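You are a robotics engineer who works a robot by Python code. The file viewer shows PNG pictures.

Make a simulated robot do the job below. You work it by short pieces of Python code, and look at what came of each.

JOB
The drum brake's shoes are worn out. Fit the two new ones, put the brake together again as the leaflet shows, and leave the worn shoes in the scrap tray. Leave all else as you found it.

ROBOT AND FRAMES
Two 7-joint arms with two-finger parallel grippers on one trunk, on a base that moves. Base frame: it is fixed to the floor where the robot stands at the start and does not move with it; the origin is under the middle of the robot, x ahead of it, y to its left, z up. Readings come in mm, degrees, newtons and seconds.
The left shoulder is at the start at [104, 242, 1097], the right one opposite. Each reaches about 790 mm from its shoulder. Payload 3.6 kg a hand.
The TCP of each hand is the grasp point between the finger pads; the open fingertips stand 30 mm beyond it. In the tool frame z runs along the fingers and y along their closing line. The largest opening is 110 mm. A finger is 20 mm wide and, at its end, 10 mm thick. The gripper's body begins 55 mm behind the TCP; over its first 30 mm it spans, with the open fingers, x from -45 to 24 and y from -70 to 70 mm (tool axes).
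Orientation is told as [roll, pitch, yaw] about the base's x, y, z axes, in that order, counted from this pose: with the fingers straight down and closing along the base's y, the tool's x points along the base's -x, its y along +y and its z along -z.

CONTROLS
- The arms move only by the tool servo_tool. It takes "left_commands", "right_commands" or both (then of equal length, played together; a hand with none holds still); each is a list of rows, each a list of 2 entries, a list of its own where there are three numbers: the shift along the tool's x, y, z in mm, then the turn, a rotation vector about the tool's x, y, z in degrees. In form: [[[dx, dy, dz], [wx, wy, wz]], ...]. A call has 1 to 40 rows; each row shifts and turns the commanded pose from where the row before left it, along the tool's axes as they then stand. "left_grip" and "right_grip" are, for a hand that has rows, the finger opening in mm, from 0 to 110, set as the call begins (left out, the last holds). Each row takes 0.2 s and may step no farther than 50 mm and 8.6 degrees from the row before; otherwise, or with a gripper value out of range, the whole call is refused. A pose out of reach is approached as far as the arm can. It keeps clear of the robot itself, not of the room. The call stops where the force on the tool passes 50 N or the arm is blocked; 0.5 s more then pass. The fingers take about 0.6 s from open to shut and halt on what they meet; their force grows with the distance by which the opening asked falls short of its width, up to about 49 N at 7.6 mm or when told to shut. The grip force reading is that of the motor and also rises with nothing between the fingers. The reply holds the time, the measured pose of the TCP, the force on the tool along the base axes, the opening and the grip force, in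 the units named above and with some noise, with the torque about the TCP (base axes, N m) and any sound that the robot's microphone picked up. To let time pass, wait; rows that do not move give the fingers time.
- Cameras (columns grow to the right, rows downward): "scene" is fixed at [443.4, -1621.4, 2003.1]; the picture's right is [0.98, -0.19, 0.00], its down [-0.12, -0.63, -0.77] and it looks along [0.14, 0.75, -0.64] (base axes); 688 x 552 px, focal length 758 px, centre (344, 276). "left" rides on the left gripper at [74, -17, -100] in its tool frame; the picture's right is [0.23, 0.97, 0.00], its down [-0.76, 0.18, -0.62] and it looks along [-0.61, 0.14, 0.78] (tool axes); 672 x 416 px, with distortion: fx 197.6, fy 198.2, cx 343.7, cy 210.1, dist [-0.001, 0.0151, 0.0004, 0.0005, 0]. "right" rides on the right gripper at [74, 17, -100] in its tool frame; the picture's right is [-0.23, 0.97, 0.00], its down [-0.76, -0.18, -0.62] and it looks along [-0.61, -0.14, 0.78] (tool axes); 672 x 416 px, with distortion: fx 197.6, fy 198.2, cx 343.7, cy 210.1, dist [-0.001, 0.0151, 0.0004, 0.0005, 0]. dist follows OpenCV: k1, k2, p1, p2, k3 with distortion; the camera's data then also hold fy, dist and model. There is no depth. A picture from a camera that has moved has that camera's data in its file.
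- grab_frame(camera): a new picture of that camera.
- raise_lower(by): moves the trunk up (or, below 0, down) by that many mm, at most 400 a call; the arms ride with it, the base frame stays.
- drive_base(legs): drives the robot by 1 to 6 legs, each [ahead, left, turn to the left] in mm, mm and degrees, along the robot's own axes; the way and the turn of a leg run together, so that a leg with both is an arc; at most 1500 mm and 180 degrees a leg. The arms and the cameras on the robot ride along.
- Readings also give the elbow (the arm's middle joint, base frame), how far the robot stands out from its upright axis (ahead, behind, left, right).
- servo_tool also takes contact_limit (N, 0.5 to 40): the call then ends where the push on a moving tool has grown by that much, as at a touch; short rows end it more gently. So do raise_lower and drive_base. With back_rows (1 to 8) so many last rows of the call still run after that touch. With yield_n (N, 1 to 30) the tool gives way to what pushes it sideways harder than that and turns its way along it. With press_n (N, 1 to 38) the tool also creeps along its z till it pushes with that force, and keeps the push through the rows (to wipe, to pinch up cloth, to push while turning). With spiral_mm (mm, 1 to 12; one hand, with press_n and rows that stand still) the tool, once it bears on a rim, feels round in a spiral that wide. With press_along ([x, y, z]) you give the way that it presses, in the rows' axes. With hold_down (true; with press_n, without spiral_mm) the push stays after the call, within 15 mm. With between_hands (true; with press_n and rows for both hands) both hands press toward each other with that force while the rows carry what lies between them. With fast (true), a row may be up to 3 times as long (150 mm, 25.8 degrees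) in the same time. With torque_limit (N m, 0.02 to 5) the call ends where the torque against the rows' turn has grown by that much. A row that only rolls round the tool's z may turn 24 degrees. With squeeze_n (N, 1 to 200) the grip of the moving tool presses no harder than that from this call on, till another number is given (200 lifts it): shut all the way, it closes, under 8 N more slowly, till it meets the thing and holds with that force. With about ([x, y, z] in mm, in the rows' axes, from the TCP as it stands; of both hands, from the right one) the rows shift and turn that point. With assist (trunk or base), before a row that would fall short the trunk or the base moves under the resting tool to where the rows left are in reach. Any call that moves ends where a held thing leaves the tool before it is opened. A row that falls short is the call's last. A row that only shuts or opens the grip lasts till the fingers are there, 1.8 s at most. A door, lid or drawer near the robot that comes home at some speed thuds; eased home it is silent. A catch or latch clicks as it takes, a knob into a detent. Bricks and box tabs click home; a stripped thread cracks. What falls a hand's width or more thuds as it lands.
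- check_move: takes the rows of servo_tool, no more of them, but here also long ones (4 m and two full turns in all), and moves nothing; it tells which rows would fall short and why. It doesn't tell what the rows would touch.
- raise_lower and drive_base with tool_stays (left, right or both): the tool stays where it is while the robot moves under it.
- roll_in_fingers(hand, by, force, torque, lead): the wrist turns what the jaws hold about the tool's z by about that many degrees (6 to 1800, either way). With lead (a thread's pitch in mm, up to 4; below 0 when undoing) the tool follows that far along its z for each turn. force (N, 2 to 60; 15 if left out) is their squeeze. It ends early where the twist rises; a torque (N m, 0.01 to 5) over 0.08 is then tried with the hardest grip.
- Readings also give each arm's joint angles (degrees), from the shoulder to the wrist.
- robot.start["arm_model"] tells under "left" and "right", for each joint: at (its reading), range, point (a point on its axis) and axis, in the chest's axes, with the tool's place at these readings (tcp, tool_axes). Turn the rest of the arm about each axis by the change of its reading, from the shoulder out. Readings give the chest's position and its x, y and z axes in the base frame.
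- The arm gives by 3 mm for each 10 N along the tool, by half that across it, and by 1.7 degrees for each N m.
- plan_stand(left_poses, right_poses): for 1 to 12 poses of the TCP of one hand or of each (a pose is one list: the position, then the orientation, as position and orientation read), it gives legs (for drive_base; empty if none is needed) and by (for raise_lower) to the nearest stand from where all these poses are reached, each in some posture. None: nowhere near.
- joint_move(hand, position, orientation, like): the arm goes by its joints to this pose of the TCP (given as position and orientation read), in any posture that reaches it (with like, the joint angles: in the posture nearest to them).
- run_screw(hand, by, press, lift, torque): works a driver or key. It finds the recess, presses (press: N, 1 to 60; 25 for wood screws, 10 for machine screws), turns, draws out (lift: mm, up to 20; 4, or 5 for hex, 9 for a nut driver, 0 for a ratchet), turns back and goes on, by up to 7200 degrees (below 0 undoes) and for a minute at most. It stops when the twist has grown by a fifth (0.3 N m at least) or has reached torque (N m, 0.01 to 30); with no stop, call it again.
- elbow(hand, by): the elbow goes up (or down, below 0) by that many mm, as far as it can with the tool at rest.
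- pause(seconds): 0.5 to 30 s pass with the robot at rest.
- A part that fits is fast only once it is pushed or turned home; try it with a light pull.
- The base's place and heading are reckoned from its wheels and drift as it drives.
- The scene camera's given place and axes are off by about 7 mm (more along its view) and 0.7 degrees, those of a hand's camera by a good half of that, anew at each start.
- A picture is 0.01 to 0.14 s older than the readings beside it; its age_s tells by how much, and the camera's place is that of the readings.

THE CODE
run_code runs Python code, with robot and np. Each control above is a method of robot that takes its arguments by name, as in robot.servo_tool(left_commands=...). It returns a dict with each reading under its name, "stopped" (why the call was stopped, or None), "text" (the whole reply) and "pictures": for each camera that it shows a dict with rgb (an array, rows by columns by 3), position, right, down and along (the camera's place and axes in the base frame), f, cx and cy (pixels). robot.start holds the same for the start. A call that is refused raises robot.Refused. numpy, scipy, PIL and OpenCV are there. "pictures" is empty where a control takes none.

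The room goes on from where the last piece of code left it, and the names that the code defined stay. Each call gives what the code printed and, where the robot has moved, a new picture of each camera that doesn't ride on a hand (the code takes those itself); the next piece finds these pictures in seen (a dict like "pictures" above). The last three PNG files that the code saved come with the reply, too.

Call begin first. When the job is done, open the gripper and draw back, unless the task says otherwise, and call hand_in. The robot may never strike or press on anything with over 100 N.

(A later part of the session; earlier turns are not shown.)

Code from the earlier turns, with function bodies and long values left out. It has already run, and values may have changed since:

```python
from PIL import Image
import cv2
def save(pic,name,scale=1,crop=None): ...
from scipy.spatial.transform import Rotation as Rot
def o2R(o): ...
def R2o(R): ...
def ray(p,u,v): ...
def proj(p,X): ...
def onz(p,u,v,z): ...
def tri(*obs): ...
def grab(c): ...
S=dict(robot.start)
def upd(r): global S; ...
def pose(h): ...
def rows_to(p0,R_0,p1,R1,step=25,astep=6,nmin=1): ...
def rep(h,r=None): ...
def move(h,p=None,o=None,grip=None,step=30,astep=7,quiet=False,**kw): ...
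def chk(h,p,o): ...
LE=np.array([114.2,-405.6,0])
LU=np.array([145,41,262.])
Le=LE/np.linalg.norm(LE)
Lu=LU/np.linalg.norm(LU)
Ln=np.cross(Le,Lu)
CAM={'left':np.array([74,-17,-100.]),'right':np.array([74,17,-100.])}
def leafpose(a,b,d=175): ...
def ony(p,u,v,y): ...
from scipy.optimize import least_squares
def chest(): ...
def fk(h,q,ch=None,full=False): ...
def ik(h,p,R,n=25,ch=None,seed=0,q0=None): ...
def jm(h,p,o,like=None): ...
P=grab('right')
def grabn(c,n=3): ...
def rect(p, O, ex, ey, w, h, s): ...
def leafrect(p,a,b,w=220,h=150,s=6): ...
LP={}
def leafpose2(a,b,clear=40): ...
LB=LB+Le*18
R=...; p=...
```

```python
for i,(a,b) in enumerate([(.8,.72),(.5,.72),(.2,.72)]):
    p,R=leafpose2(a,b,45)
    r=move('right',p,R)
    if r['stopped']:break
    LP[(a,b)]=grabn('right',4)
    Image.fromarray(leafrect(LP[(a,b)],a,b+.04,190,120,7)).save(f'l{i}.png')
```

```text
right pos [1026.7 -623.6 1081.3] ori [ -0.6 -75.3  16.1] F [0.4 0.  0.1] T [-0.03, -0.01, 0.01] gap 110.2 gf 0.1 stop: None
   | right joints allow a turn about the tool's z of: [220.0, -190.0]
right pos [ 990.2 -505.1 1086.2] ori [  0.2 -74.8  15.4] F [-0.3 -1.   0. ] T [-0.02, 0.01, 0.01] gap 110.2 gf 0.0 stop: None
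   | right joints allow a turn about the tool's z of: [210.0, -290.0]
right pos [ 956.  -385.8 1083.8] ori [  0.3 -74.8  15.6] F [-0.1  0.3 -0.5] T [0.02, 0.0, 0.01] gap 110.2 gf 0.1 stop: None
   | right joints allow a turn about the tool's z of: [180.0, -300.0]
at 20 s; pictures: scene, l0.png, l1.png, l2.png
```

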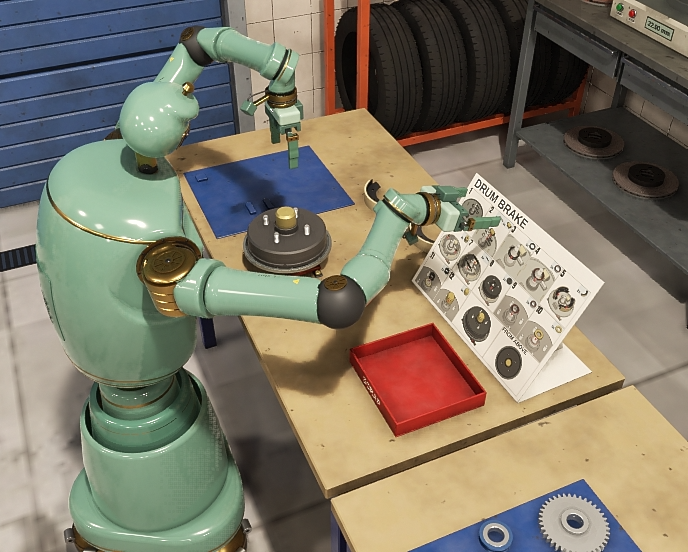

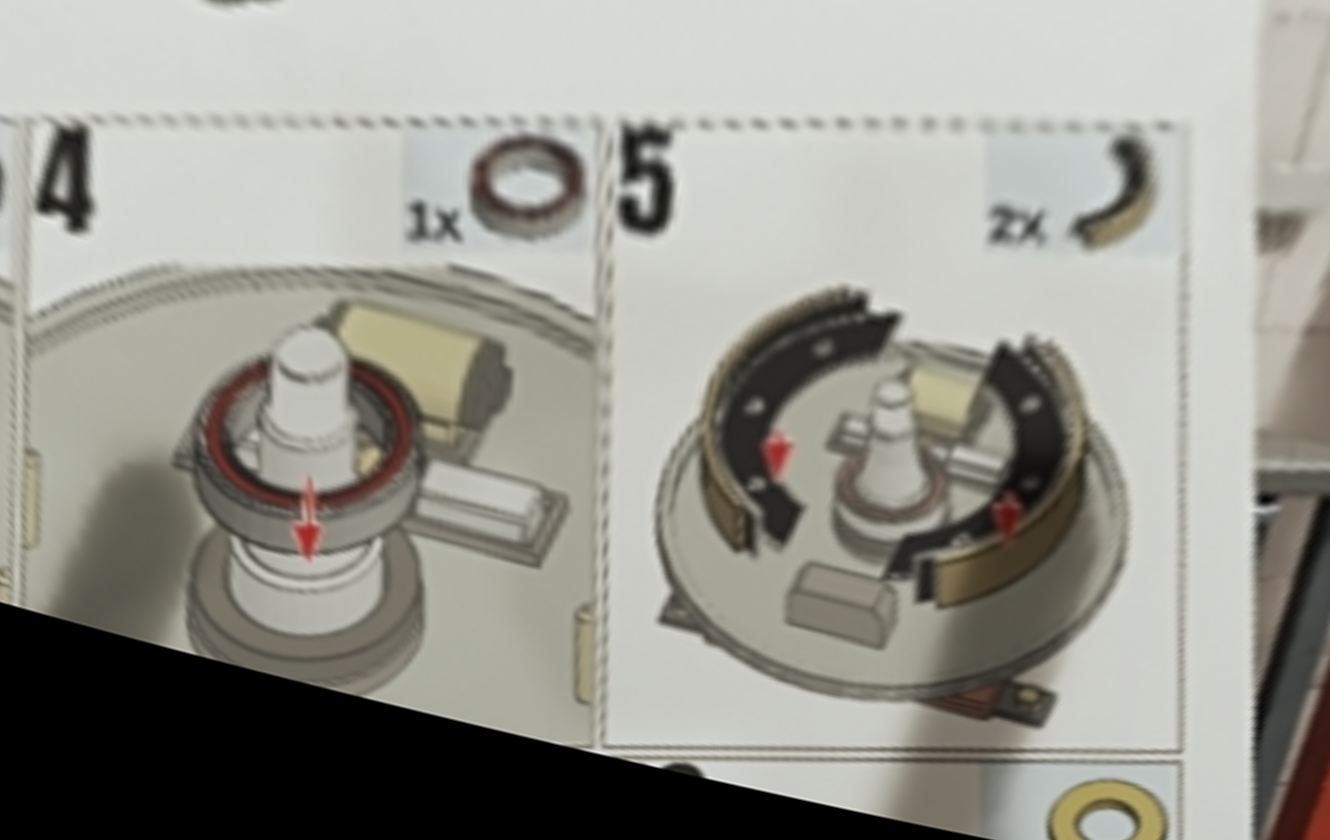

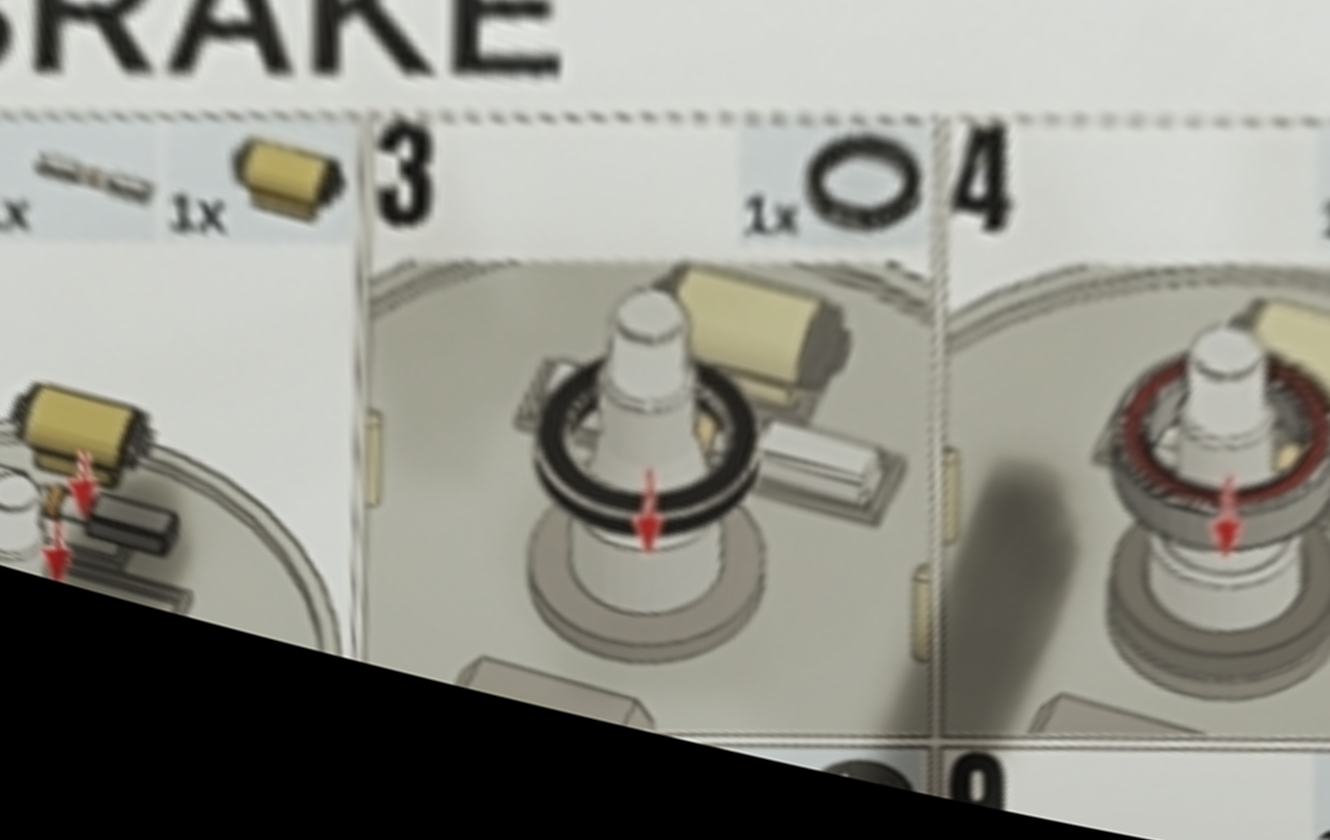

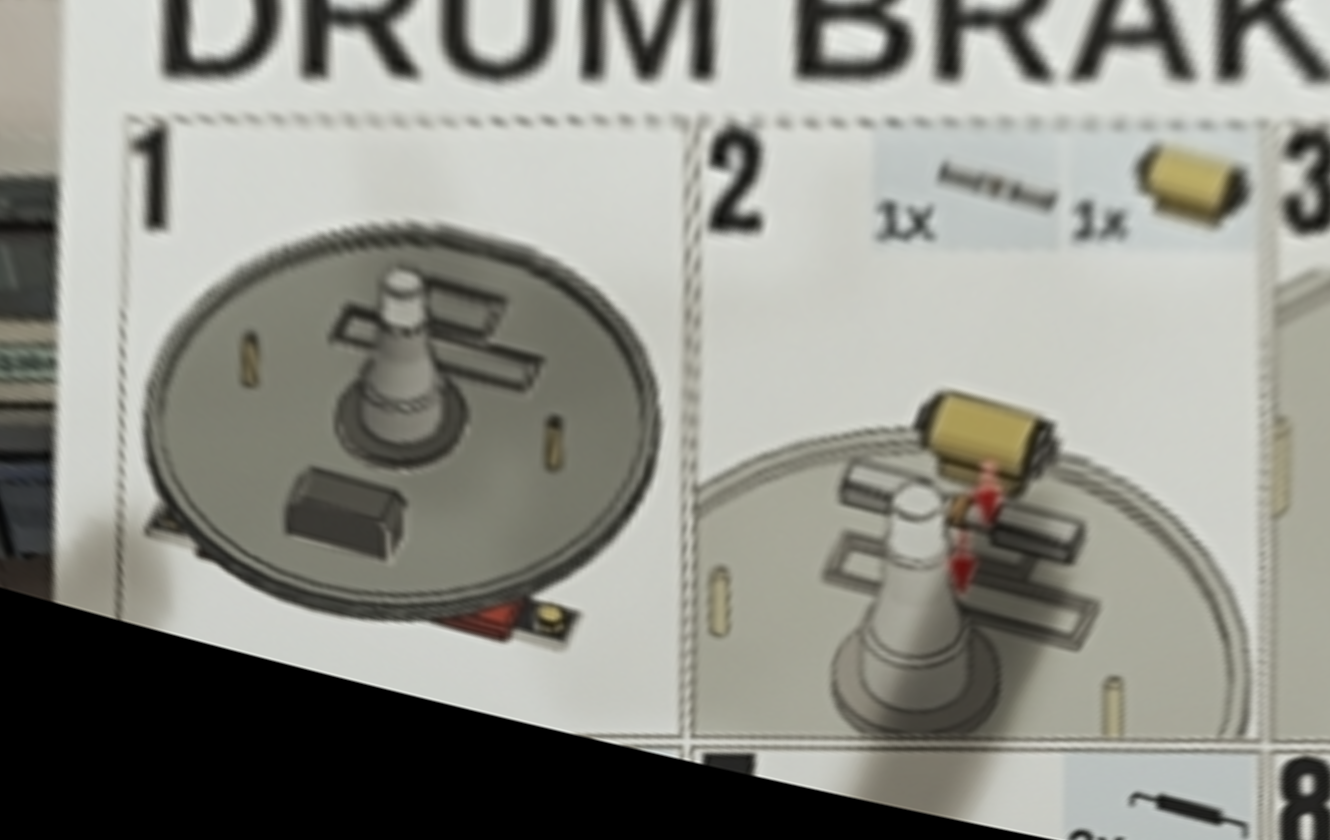

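```python
def leafpose3(a,b,pitch=-50,clear=45):
    R=o2R([0,pitch,15.7]);tgt=LB+a*LE+b*LU
    v=R@np.array([-0.13,-0.02,1]);v/=np.linalg.norm(v)
    for d in np.arange(100,300,2):
        p=tgt-v*d-R@CAM['right']
        if (p+R[:,2]*30-LB)@Ln>clear:break
    return p,R
p,R=leafpose3(.2,.16);print(p,p+R@CAM['right'])
move('right',p+Ln*60+Lu*40,R)
for i,(a,b) in enumerate([(.2,.16),(.55,.16)]):
    p,R=leafpose3(a,b)
    r=move('right',p,R);print(S['right_elbow'])
    if r['stopped']:break
    LP[(a,b)]=grabn('right',4)
    Image.fromarray(leafrect(LP[(a,b)],a,b+.02,190,120,7)).save(f'l{i}.png')
```

```text
[ 884.1 -402.8  955.6] [ 760.  -420.1  963.2]
right pos [ 850.1 -409.  1019.4] ori [ -0.4 -50.4  16. ] F [-0.1 -0.3  0.4] T [0.01, 0.0, -0.01] gap 110.2 gf 0.0 stop: None
   | right joints allow a turn about the tool's z of: [80.0, -270.0]
right pos [ 885.9 -404.7  958.6] ori [  0.1 -49.8  15.9] F [ 0.8 -0.1  0. ] T [0.01, 0.0, 0.01] gap 110.2 gf 0.1 stop: None
   | right joints allow a turn about the tool's z of: [90.0, -280.0]
[605.4, -695.2, 1119.3]
right pos [ 924.4 -542.9  952.1] ori [  0.2 -49.8  15.1] F [0.1 0.1 0.3] T [0.02, 0.01, -0.02] gap 110.2 gf 0.1 stop: None
   | right joints allow a turn about the tool's z of: [120.0, -240.0]
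[552.8, -755.4, 1107.0]
at 24 s; pictures: scene, l0.png, l1.png
```

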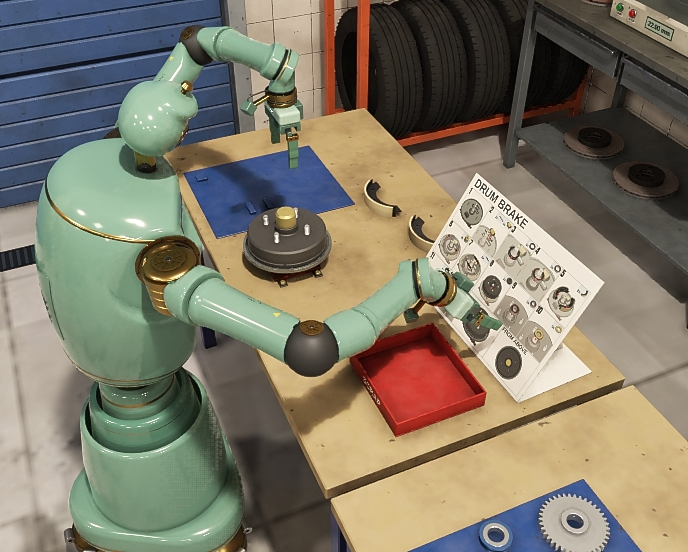

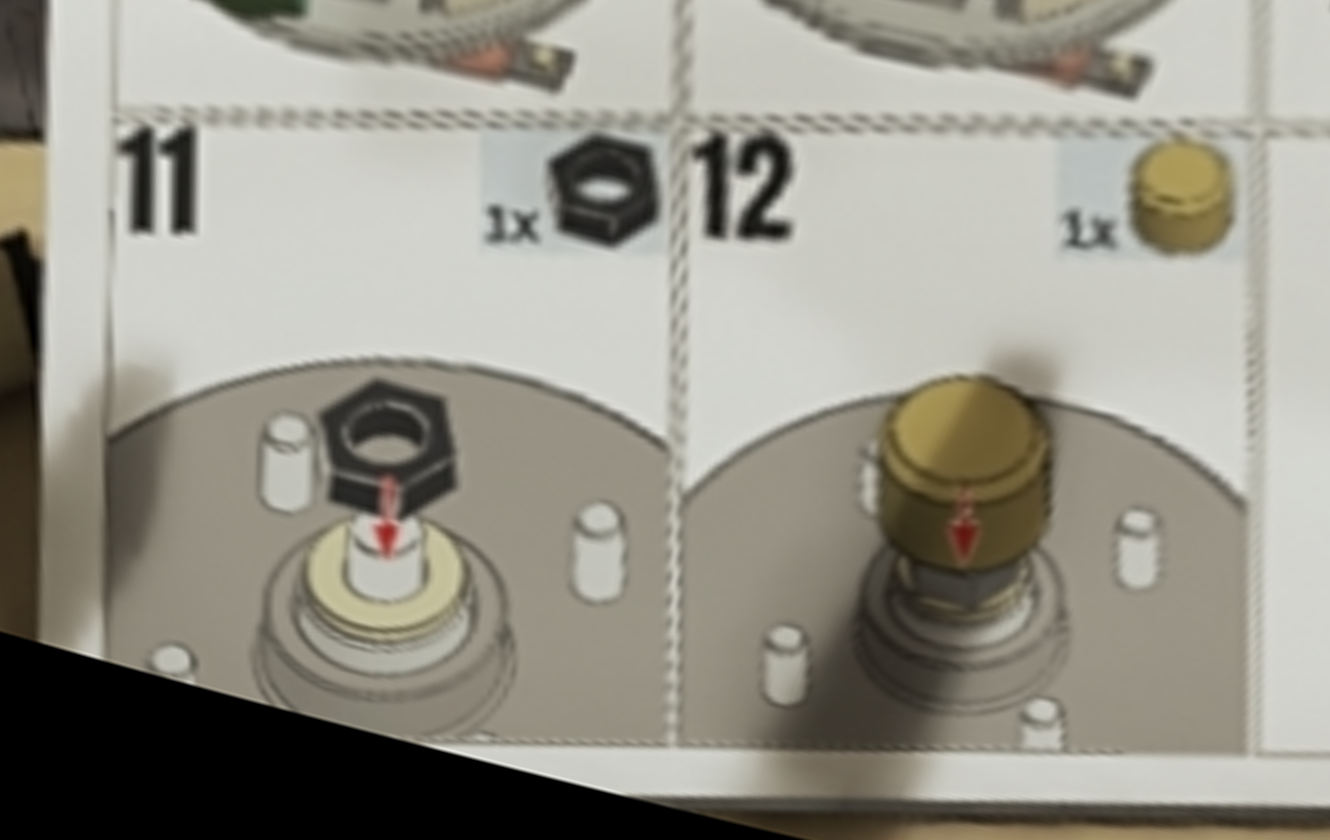

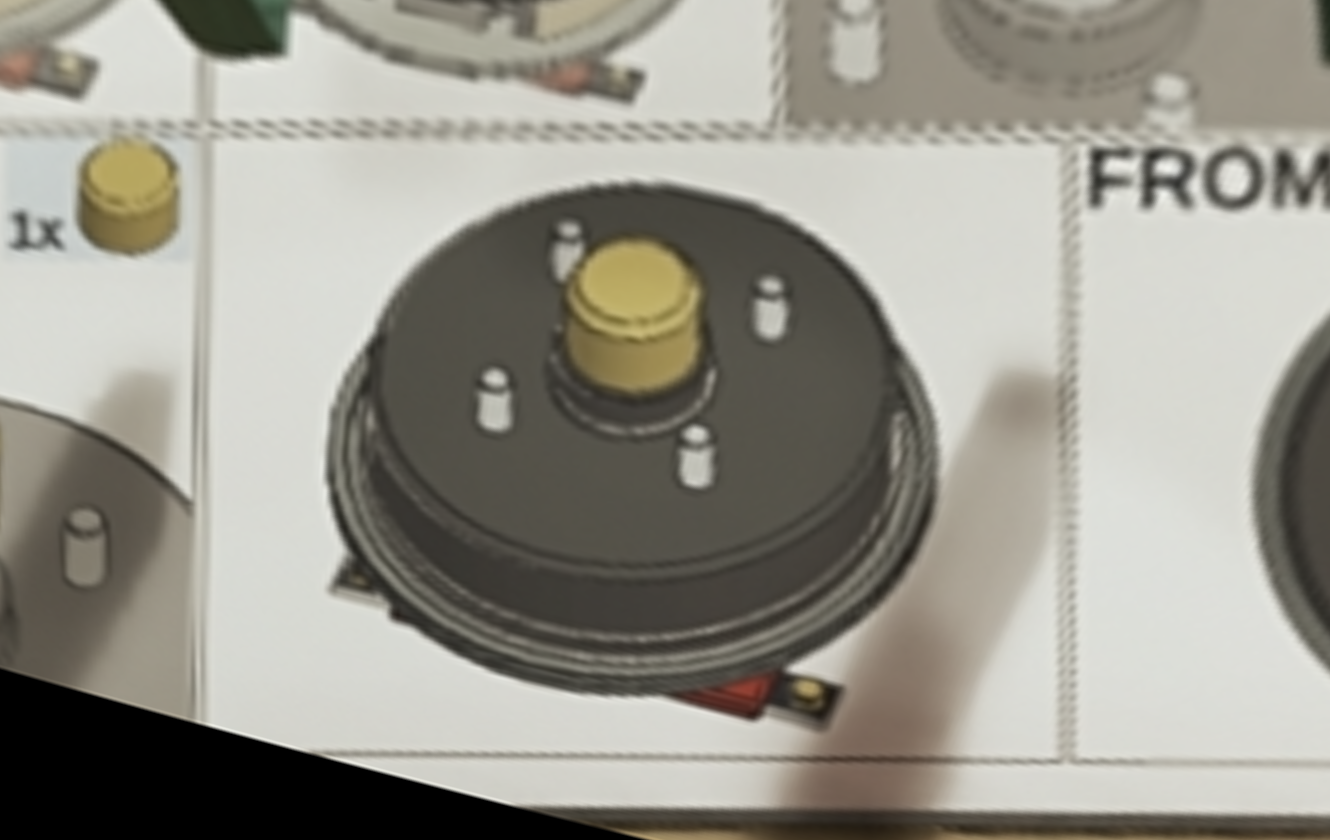

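```python
p,R=pose('right')
move('right',p+Ln*100+[0,0,60],R)
move('right',[680,-520,1100],[0,0,12.3])
print(S['right_joint angles'],S['right_elbow'])
r=upd(robot.drive_base(legs=[[0,110,0]]));print(r['text'])
```

```text
right pos [ 837.3 -568.2 1060.8] ori [  0.  -50.1  15.3] F [-0.3  0.8  0.6] T [0.0, -0.04, 0.03] gap 110.2 gf 0.1 stop: None
   | right joints allow a turn about the tool's z of: [110.0, -230.0]
right pos [ 682.8 -521.4 1103. ] ori [ 0.1  0.1 12.2] F [ 0.   0.9 -0.2] T [-0.03, 0.01, -0.01] gap 110.2 gf 0.1 stop: None
   | right joints allow a turn about the tool's z of: [90.0, -270.0]
[150.3, 60.0, -111.1, 109.9, 162.9, -126.7, 92.8] [523.8, -749.3, 1222.2]
t: 29.3
left_position: [575.7, 2.0, 1119.8]
left_orientation: [-0.1, 0.0, 12.0]
left_ft_force: [0.0, -0.1, 0.8]
left_torque: [0.01, -0.01, -0.01]
left_finger_gap: 110.3
left_grasp_force: 0.0
left_joint angles: [140.9, 31.1, -96.5, 103.3, 163.5, -117.4, 111.5]
left_elbow: [415.1, 235.5, 1264.6]
right_position: [661.8, -409.7, 1101.1]
right_orientation: [0.1, 0.1, 12.4]
right_ft_force: [-0.5, 0.1, 0.5]
right_torque: [0.0, -0.01, 0.02]
right_finger_gap: 110.2
right_grasp_force: 0.2
right_joint angles: [150.4, 59.9, -111.1, 109.8, 163.1, -126.8, 92.8]
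right_elbow: [500.6, -641.8, 1220.4]
trunk travel left (down, up): [-215.0, 548.0]
robot x, y, heading: [165.8, -202.0, 11.9]
stands out: [497.0, 292.0, 441.0, 570.0]
chest position: [250.2, -184.0, 1103.1]
chest axes: [[0.9512, 0.2008, -0.2342], [-0.2067, 0.9784, -0.0008], [0.229, 0.0491, 0.9722]]
at 29 s; pictures: scene
```

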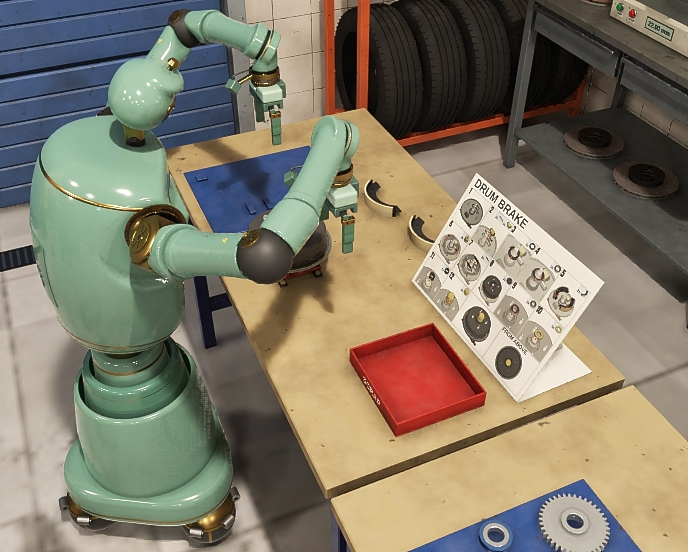

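```python
PL=grabn('left');PR=grabn('right');save(PL,'a.png',2);save(PR,'b.png',2)
for h in ('left','right'):
  for yaw in (12,):
    print(h,yaw)
    for o in ik(h,np.array([579,-152,930.]),o2R([0,0,yaw]),n=14):print(round(o[0]),o[1],o[2])
```

```text
left 12
30 [114.4   6.9 -96.9 103.7 129.6 -98.8 125.8] [ 518.3  129.  1154.4]
29 [ 117.8    6.5 -100.2  103.7 -106.2   94.1 -113.3] [ 515.5  125.9 1170.8]
29 [  95.8    6.2  -78.6  103.7  130.5 -127.8  141.9] [ 522.   125.9 1062.1]
right 12
29 [ 115.5   20.4  -98.2  115.1 -111.4   98.  -116.8] [ 626.  -435.2 1157.6]
29 [  96.3   19.9  -78.5  115.1  132.  -125.9  138.6] [ 630.  -432.  1066.6]
29 [115.8  20.4 -98.5 115.1 128.5 -97.6 122.9] [ 625.7 -435.1 1159. ]
at 29 s; pictures: a.png, b.png
```

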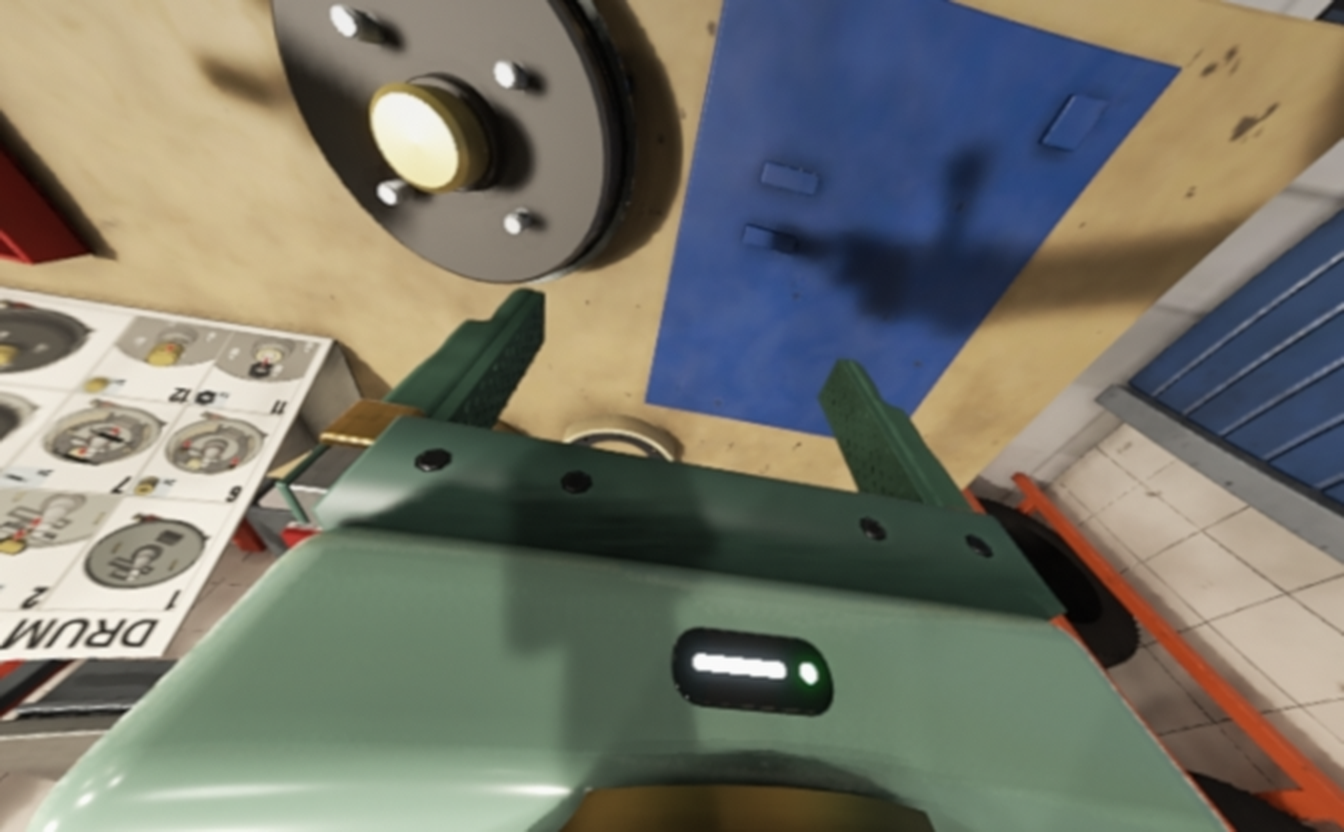

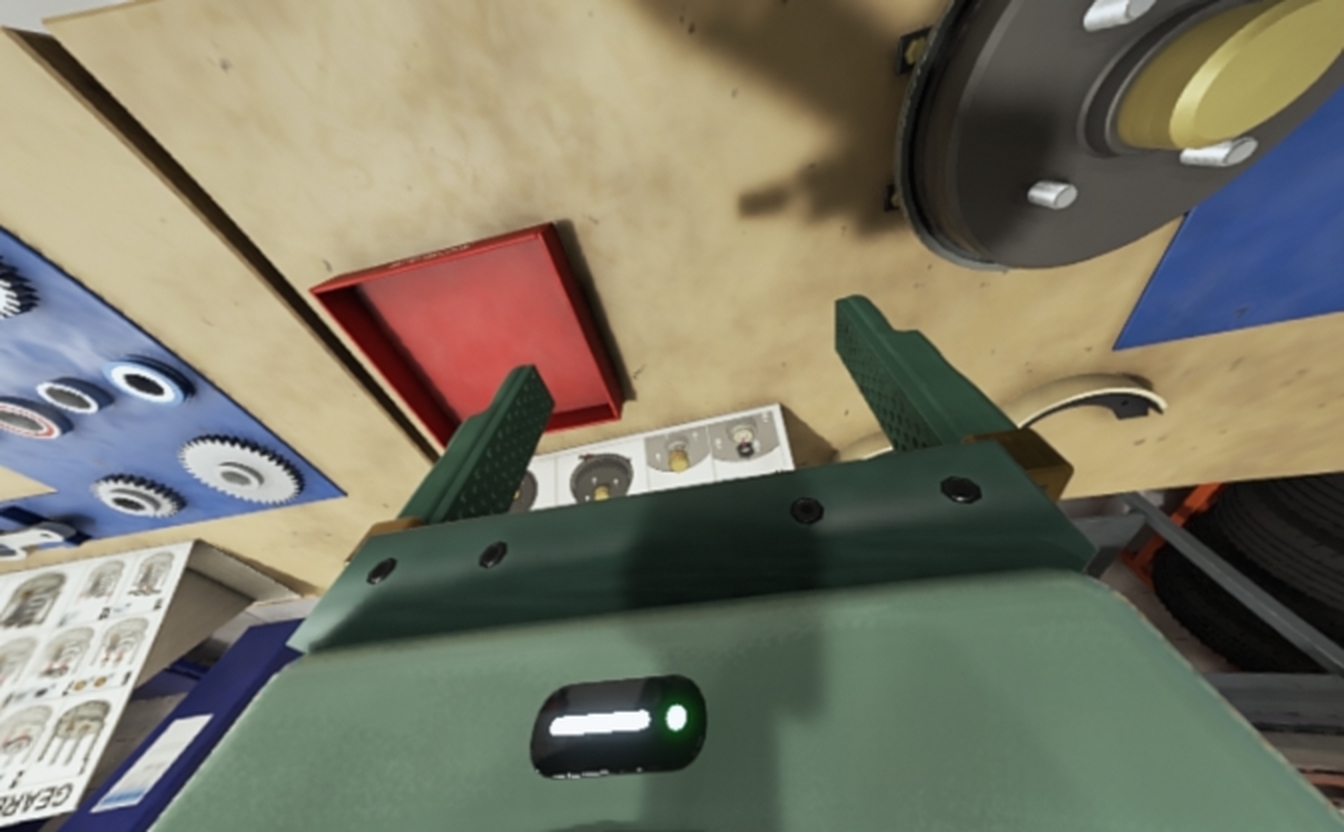

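```python
move('right',[640,-520,1100],[0,0,12.3],quiet=True)
def snap(h,n=3):
    ps=[];pp=[];rr=[]
    for i in range(n):
        r=upd(robot.grab_frame(camera=h));ps.append(r['pictures'][h])
    p=dict(ps[-1]);p['rgb']=np.mean([np.asarray(q['rgb'],np.float32) for q in ps],0)
    for k in ('position','right','down','along'):p[k]=np.mean([q[k] for q in ps],0)
    p['hand']=h;p['tcp'],p['R']=pose(h)
    return p
VL=[]
B=np.array([579,-152,958.])
for yaw,off,z in [(12,(20,0),1060),(55,(0,60),1080),(-40,(0,40),1060),(-90,(0,0),1060),(-140,(0,30),1080),(-190,(-20,60),1060)]:
    p=np.array([B[0]+off[0],B[1]+off[1],z])
    r=move('left',p,[0,0,yaw]);print(S['left_joint angles'])
    if r['stopped']:break
    robot.pause(seconds=0.5)
    VL.append(snap('left'))
im=Image.new('RGB',(672*2,260*3))
for i,p in enumerate(VL): im.paste(Image.fromarray(p['rgb'][:260].astype(np.uint8)),(672*(i%2),260*(i//2)))
im.save('a.png')
```

```text
left pos [ 596.6 -152.4 1064.2] ori [-0.1  0.  12. ] F [ 0.  -0.1  0.3] T [-0.01, 0.04, 0.01] gap 110.3 gf 0.0 stop: None
   | left joints allow a turn about the tool's z of: [330.0, -70.0]
[133.5, 5.8, -95.4, 92.2, 153.1, -105.4, 117.5]
left pos [ 580.6  -91.1 1077.9] ori [-0.1  0.  55.2] F [0.  0.3 0.7] T [0.0, 0.02, 0.01] gap 110.3 gf 0.1 stop: None
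   | left joints allow a turn about the tool's z of: [360.0, -30.0]
[145.7, 15.4, -107.0, 101.8, 158.2, -95.5, 148.5]
left pos [ 576.8 -112.6 1058.2] ori [  0.3   0.2 -40.2] F [ 0.3 -0.6 -0.5] T [0.03, -0.03, -0.02] gap 110.3 gf 0.0 stop: None
   | left joints allow a turn about the tool's z of: [280.0, -130.0]
[121.2, 13.5, -83.3, 101.8, 150.4, -119.9, 79.1]
left pos [ 581.7 -151.2 1062.8] ori [ -0.1  -0.4 -90.2] F [-1.   0.5 -0.3] T [-0.01, -0.01, -0.03] gap 110.3 gf 0.1 stop: None
   | left joints allow a turn about the tool's z of: [230.0, -170.0]
[113.3, 5.0, -73.2, 96.3, 152.3, -134.3, 42.3]
left pos [ 578.2 -122.8 1076.6] ori [  -0.2    0.1 -140.1] F [-1.2  0.3  0.7] T [-0.01, 0.0, 0.0] gap 110.3 gf 0.1 stop: None
   | left joints allow a turn about the tool's z of: [180.0, -220.0]
[115.1, 9.7, -72.4, 98.9, 157.0, -136.9, -6.9]
left pos [ 558.1  -92.7 1061.8] ori [ -0.2   0.2 170.3] F [ 0.5 -0.4 -0.1] T [-0.01, -0.02, 0.0] gap 110.3 gf 0.0 stop: None
   | left joints allow a turn about the tool's z of: [130.0, -280.0]
[113.3, 16.6, -73.4, 108.3, 154.8, -133.1, -57.3]
at 47 s; pictures: scene, a.png
```

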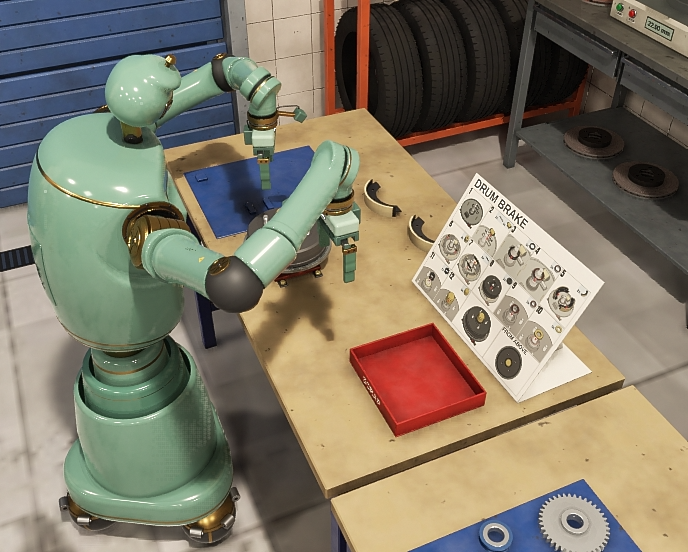

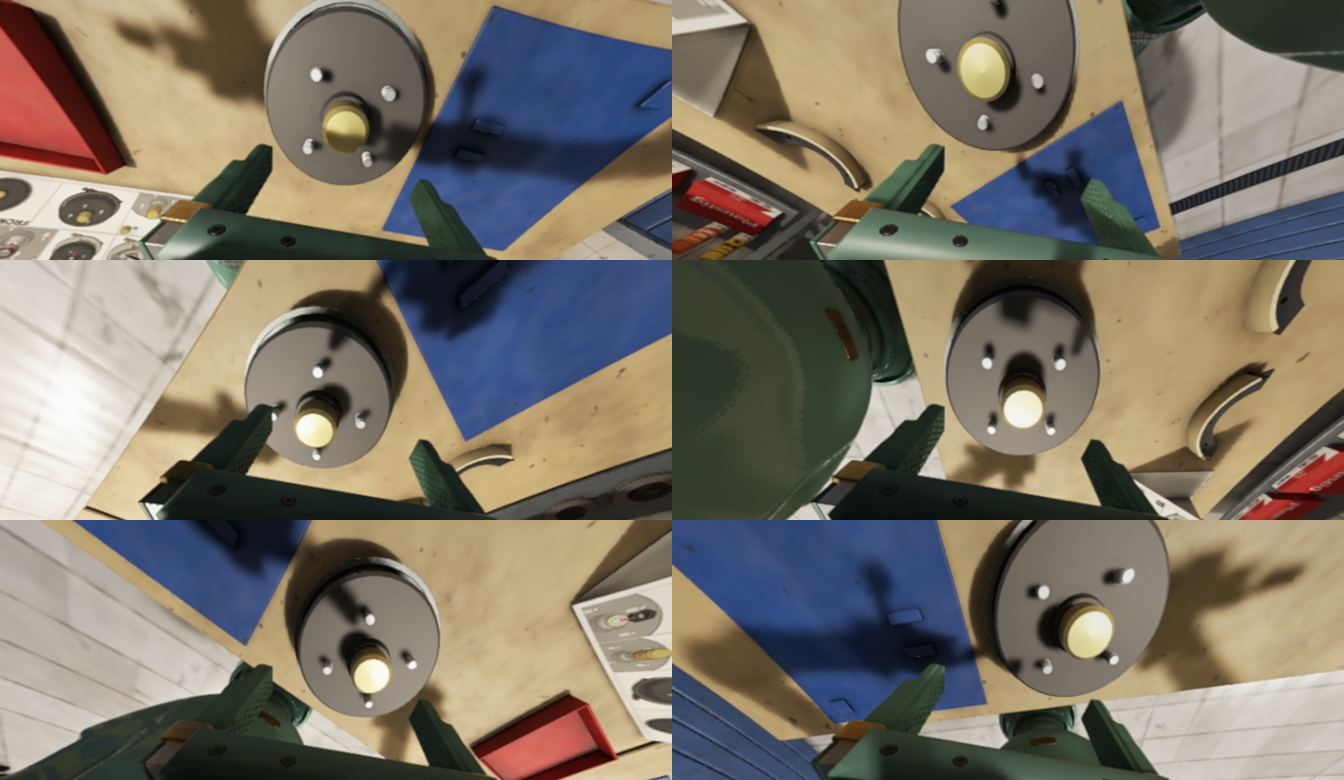

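```python
for i in range(6):
    r=upd(robot.grab_frame(camera='left'));print(r['left_position'],r['left_orientation'],r['pictures']['left']['position'],r['left_ft_force'])
def top(p,c,z,w=240,s=4,h=None):
    h=h or w
    # picture up = +x, picture right = -y
    return rect(p,np.array([c[0]+h/2,c[1]+w/2,z]),np.array([0,-1.,0]),np.array([-1.,0,0]),w,h,s)
def top2xy(c,u,v,w=240,s=4,h=None):
    h=h or w
    return np.array([c[0]+h/2-v/s,c[1]+w/2-u/s])
def mosaic(ims,cols,name):
    h,w=ims[0].shape[:2];rows=(len(ims)+cols-1)//cols
    im=Image.new('RGB',(w*cols,h*rows))
    for i,a in enumerate(ims): im.paste(Image.fromarray(a),(w*(i%cols),h*(i//cols)))
    im.save(name)
mosaic([top(p,B,930,220,2) for p in VL],3,'a.png')
```

```text
Traceback (most recent call last):
  File "code16", line 3, in <module>
    r=upd(robot.grab_frame(camera='left'));print(r['left_position'],r['left_orientation'],r['pictures']['left']['position'],r['left_ft_force'])
                                                 ~^^^^^^^^^^^^^^^^^
KeyError: 'left_position'
at 47 s; pictures: none, as the robot has not moved
```

```python
for i in range(4):
    r=upd(robot.pause(seconds=0.5));print(r['left_position'],r['left_orientation'],grab('left')['position'],r['left_ft_force'])
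def top(p,c,z,w=240,s=4,h=None):
    h=h or w
    return rect(p,np.array([c[0]+h/2,c[1]+w/2,z]),np.array([0,-1.,0]),np.array([-1.,0,0]),w,h,s)
def top2xy(c,u,v,w=240,s=4,h=None):
    h=h or w
    return np.array([c[0]+h/2-v/s,c[1]+w/2-u/s])
def mosaic(ims,cols,name):
    h,w=ims[0].shape[:2];rows=(len(ims)+cols-1)//cols
    im=Image.new('RGB',(w*cols,h*rows))
    for i,a in enumerate(ims): im.paste(Image.fromarray(a),(w*(i%cols),h*(i//cols)))
    im.save(name)
mosaic([top(p,B,930,220,2) for p in VL],3,'a.png')
```

```text
[558.5, -92.6, 1061.7] [-0.2, 0.3, 170.5] [ 633.6  -88.  1161.9] [-0.6, -0.3, -0.1]
[558.5, -92.6, 1061.7] [-0.2, 0.3, 170.5] [ 633.5  -88.  1161.9] [0.1, -0.5, 0.2]
[558.5, -92.6, 1061.7] [-0.2, 0.3, 170.5] [ 633.5  -88.  1161.9] [-0.8, 0.0, -0.7]
[558.5, -92.6, 1061.7] [-0.2, 0.3, 170.5] [ 633.5  -88.  1161.9] [0.1, 1.3, 0.3]
at 49 s; pictures: scene, a.png
```

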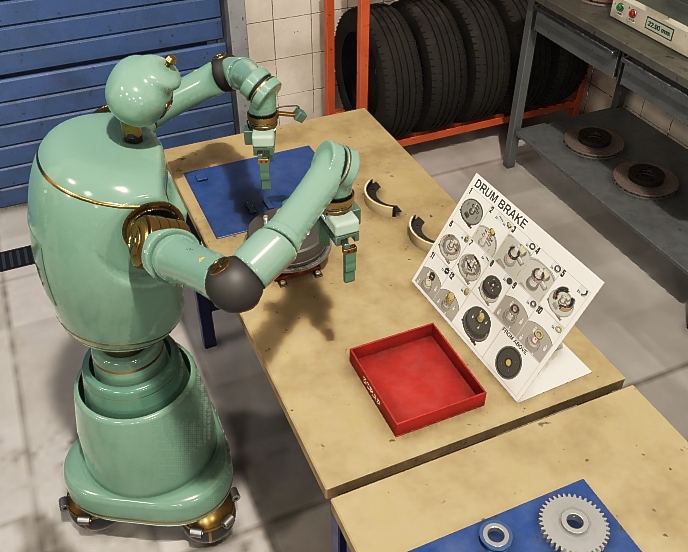

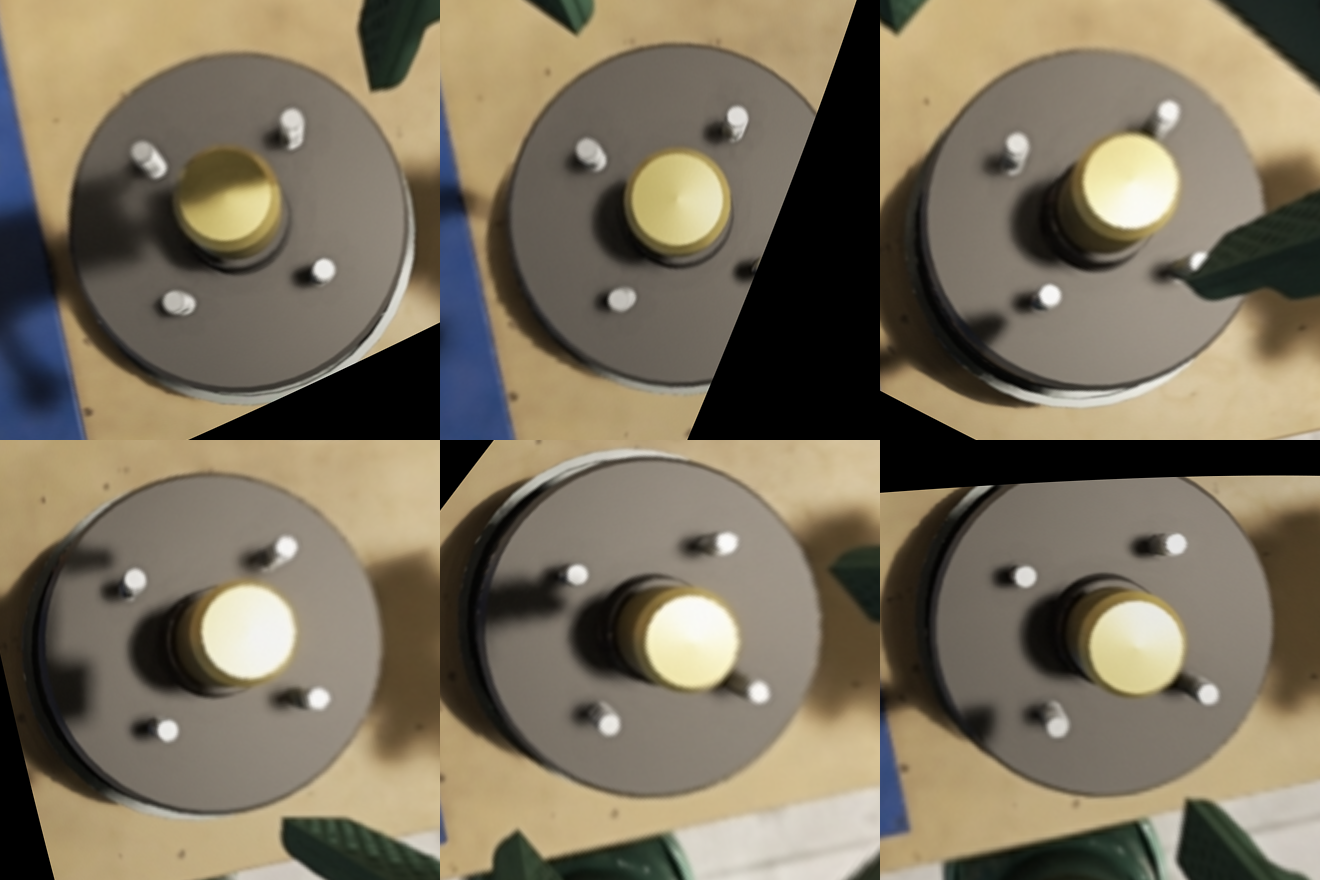

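```python
obs={0:dict(A=(145,153),B=(292,121),C=(323,270),D=(176,302),K=(225,197)),
1:dict(A=(147,150),B=(297,117),D=(181,299),K=(237,199)),
2:dict(A=(137,144),B=(289,111),D=(170,295),K=(251,180)),
3:dict(A=(135,139),B=(286,107),C=(319,259),D=(168,290),K=(248,191)),
4:dict(A=(137,135),B=(287,103),C=(318,252),D=(170,284),K=(252,201)),
5:dict(A=(145,136),B=(296,104),C=(328,254),D=(178,286),K=(257,207))}
OB=[]
for i,d in obs.items():
    for k,(u,v) in d.items():
        xy=top2xy(B,u,v,220,2);OB.append((VL[i],k,proj(VL[i],[*xy,930])[0]))
DEL={'left':np.zeros(6),'right':np.zeros(6)}
def cor(p,d=None):
    d=DEL[p['hand']] if d is None else d
    q=dict(p);raw=p.get('raw') or {k:np.array(p[k],float) for k in ('position','right','down','along')}
    M=np.stack([raw['right'],raw['down'],raw['along']],1)
    U,_,Vt=np.linalg.svd(M);M=U@Vt
    q['raw']=raw;q['position']=raw['position']+M@d[:3]
    M2=M@Rot.from_rotvec(d[3:],degrees=True).as_matrix()
    q['right'],q['down'],q['along']=M2.T
    return q
def calib(OB,hands=('left',)):
    keys=sorted({k for _,k,_ in OB});nh=len(hands)
    X0=np.array([tri(*[(cor(p),*uv) for p,kk,uv in OB if kk==k])[0] for k in keys])
    views={id(p):p for p,_,_ in OB}
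    idx={v:[j for j,o in enumerate(OB) if id(o[0])==v] for v in views}
    UV=np.array([o[2] for o in OB]);KI=np.array([keys.index(o[1]) for o in OB])
    def f(x):
        X=x[6*nh:].reshape(-1,3);res=np.zeros((len(OB),2))
        for v,p in views.items():
            d=x[6*hands.index(p['hand']):][:6] if p['hand'] in hands else None
            res[idx[v]]=proj(cor(p,d),X[KI[idx[v]]])-UV[idx[v]]
        pr=np.concatenate([np.r_[x[6*i:6*i+3]/3,x[6*i+3:6*i+6]/0.4]*0.4 for i in range(nh)])
        return np.r_[res.ravel(),pr]
    s=least_squares(f,np.r_[np.concatenate([DEL[h] for h in hands]),X0.ravel()],loss='soft_l1',f_scale=0.7)
    for i,h in enumerate(hands):DEL[h]=s.x[6*i:6*i+6];print(h,np.round(DEL[h],2).tolist())
    print('rms',np.sqrt(np.mean(s.fun[:2*len(OB)]**2)))
    return dict(zip(keys,s.x[6*nh:].reshape(-1,3))),s.fun[:2*len(OB)].reshape(-1,2)
X,res=calib(OB);print(X);print(np.mean([X[k] for k in 'ABCD'],0))
mosaic([top(cor(p),(620,-50),820,560,0.8) for p in VL],3,'a.png')
```

```text
left [-3.0, 1.59, 1.21, -0.25, 0.06, 0.37]
rms 0.6319814198115228
{'A': array([ 618. , -113.3,  927.9]), 'B': array([ 633.4, -188.8,  929.5]), 'C': array([ 557.8, -204.4,  929.4]), 'D': array([ 542.3, -129.8,  928. ]), 'K': array([ 588. , -158.9,  957.7])}
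[ 587.9 -159.1  928.7]
at 49 s; pictures: a.png
```

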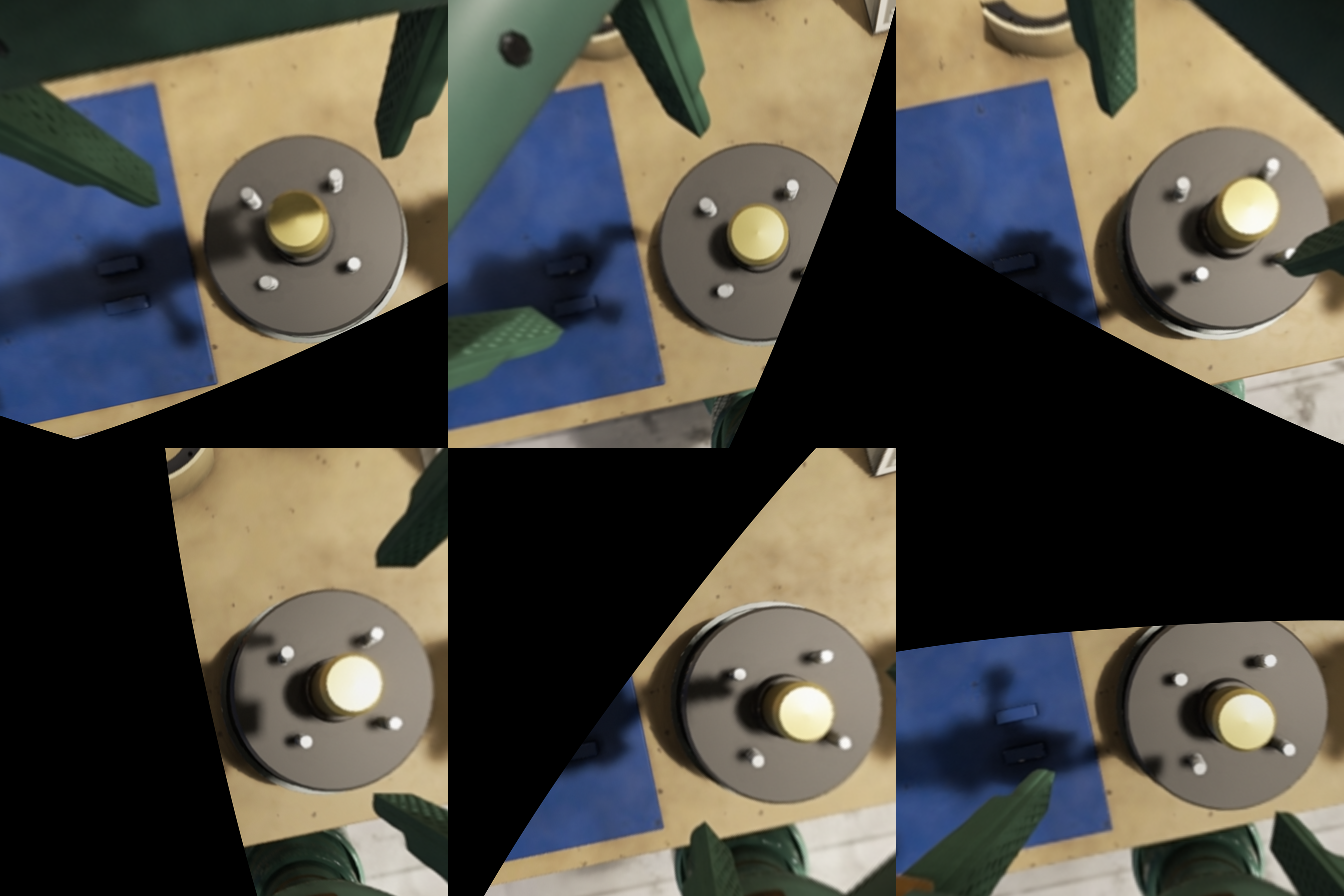

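```python
C=np.array([587.9,-159.1])
move('left',[C[0],C[1],1030],[0,0,-77.7])
for i in range(3):
    move('left',[C[0],C[1],1030],[0,0,-77.7])
def still(h,n=2,grip=None,**kw):
    a={h+'_commands':[[[0,0,0],[0,0,0]]]*n}
    if grip is not None:a[h+'_grip']=grip
    r=upd(robot.servo_tool(**a,**kw));rep(h);return r
still('left');still('left')
for d in (5,5,-5,-5):
    upd(robot.servo_tool(left_commands=[[[d,0,0],[0,0,0]]]));rep('left')
p=cor(snap('left'));P0,R_=pose('left');print(R_.T@(p['raw']['position']-P0),R_.T@(p['position']-P0))
save(p,'a.png',2)
still('left',5,0)
p2=cor(snap('left'));save(p2,'b.png',2)
```

```text
left pos [ 587.7 -158.9 1028.9] ori [ -0.5   0.4 -78. ] F [ 0.2 -0.1  0.5] T [0.0, -0.02, 0.02] gap 110.3 gf 0.0 stop: None
   | left joints allow a turn about the tool's z of: [250.0, -170.0]
left pos [ 588.9 -157.7 1029.3] ori [  0.1  -0.5 -77.7] F [ 0.1  0.  -0.2] T [-0.02, 0.04, 0.04] gap 110.3 gf 0.0 stop: None
   | left joints allow a turn about the tool's z of: [250.0, -170.0]
left pos [ 586.3 -161.2 1029.8] ori [  0.3   0.  -77.7] F [-0.2 -0.1  0.9] T [0.03, 0.02, -0.01] gap 110.3 gf 0.0 stop: None
   | left joints allow a turn about the tool's z of: [250.0, -170.0]
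left pos [ 587.8 -158.7 1031.3] ori [ -0.2   0.2 -77.8] F [ 0.5 -0.4  0.2] T [-0.01, 0.03, 0.0] gap 110.3 gf 0.0 stop: None
   | left joints allow a turn about the tool's z of: [250.0, -170.0]
left pos [ 588.5 -159.6 1030.2] ori [ -0.2   0.2 -77.8] F [-0.5  0.4  0.5] T [-0.03, -0.01, 0.02] gap 110.3 gf 0.0 stop: None
   | left joints allow a turn about the tool's z of: [250.0, -170.0]
left pos [ 588.4 -159.6 1030.1] ori [ -0.2   0.2 -77.8] F [-0.2  0.7  0.3] T [-0.02, -0.01, 0.0] gap 110.3 gf 0.0 stop: None
   | left joints allow a turn about the tool's z of: [250.0, -170.0]
left pos [ 587.2 -154.2 1030.5] ori [ -0.2   0.1 -77.8] F [ 0.8 -0.5  0. ] T [-0.02, 0.02, 0.0] gap 110.3 gf 0.1 stop: None
   | left joints allow a turn about the tool's z of: [250.0, -170.0]
left pos [ 586.4 -149.8 1031.6] ori [ -0.2   0.1 -77.8] F [-0.9 -0.4 -0.2] T [-0.02, 0.0, 0.0] gap 110.3 gf 0.0 stop: None
   | left joints allow a turn about the tool's z of: [250.0, -170.0]
left pos [ 586.1 -152.4 1031.9] ori [ -0.2   0.2 -77.8] F [-0.1  0.5 -0.1] T [-0.01, 0.0, 0.0] gap 110.3 gf 0.1 stop: None
   | left joints allow a turn about the tool's z of: [250.0, -170.0]
left pos [ 588.3 -159.7 1030. ] ori [ -0.2   0.2 -77.8] F [-0.7 -0.3  0.9] T [-0.02, 0.0, -0.01] gap 110.3 gf 0.0 stop: None
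   | left joints allow a turn about the tool's z of: [250.0, -170.0]
[  74.8  -17.5 -100.7] [  72.1  -20.  -100.7]
left pos [ 588.2 -159.2 1029.7] ori [ -0.3   0.2 -77.8] F [ 0.6 -0.4  0.1] T [-0.03, -0.02, 0.01] gap 0.0 gf 38.3 stop: None
   | left joints allow a turn about the tool's z of: [250.0, -170.0]
at 60 s; pictures: scene, a.png, b.png
```

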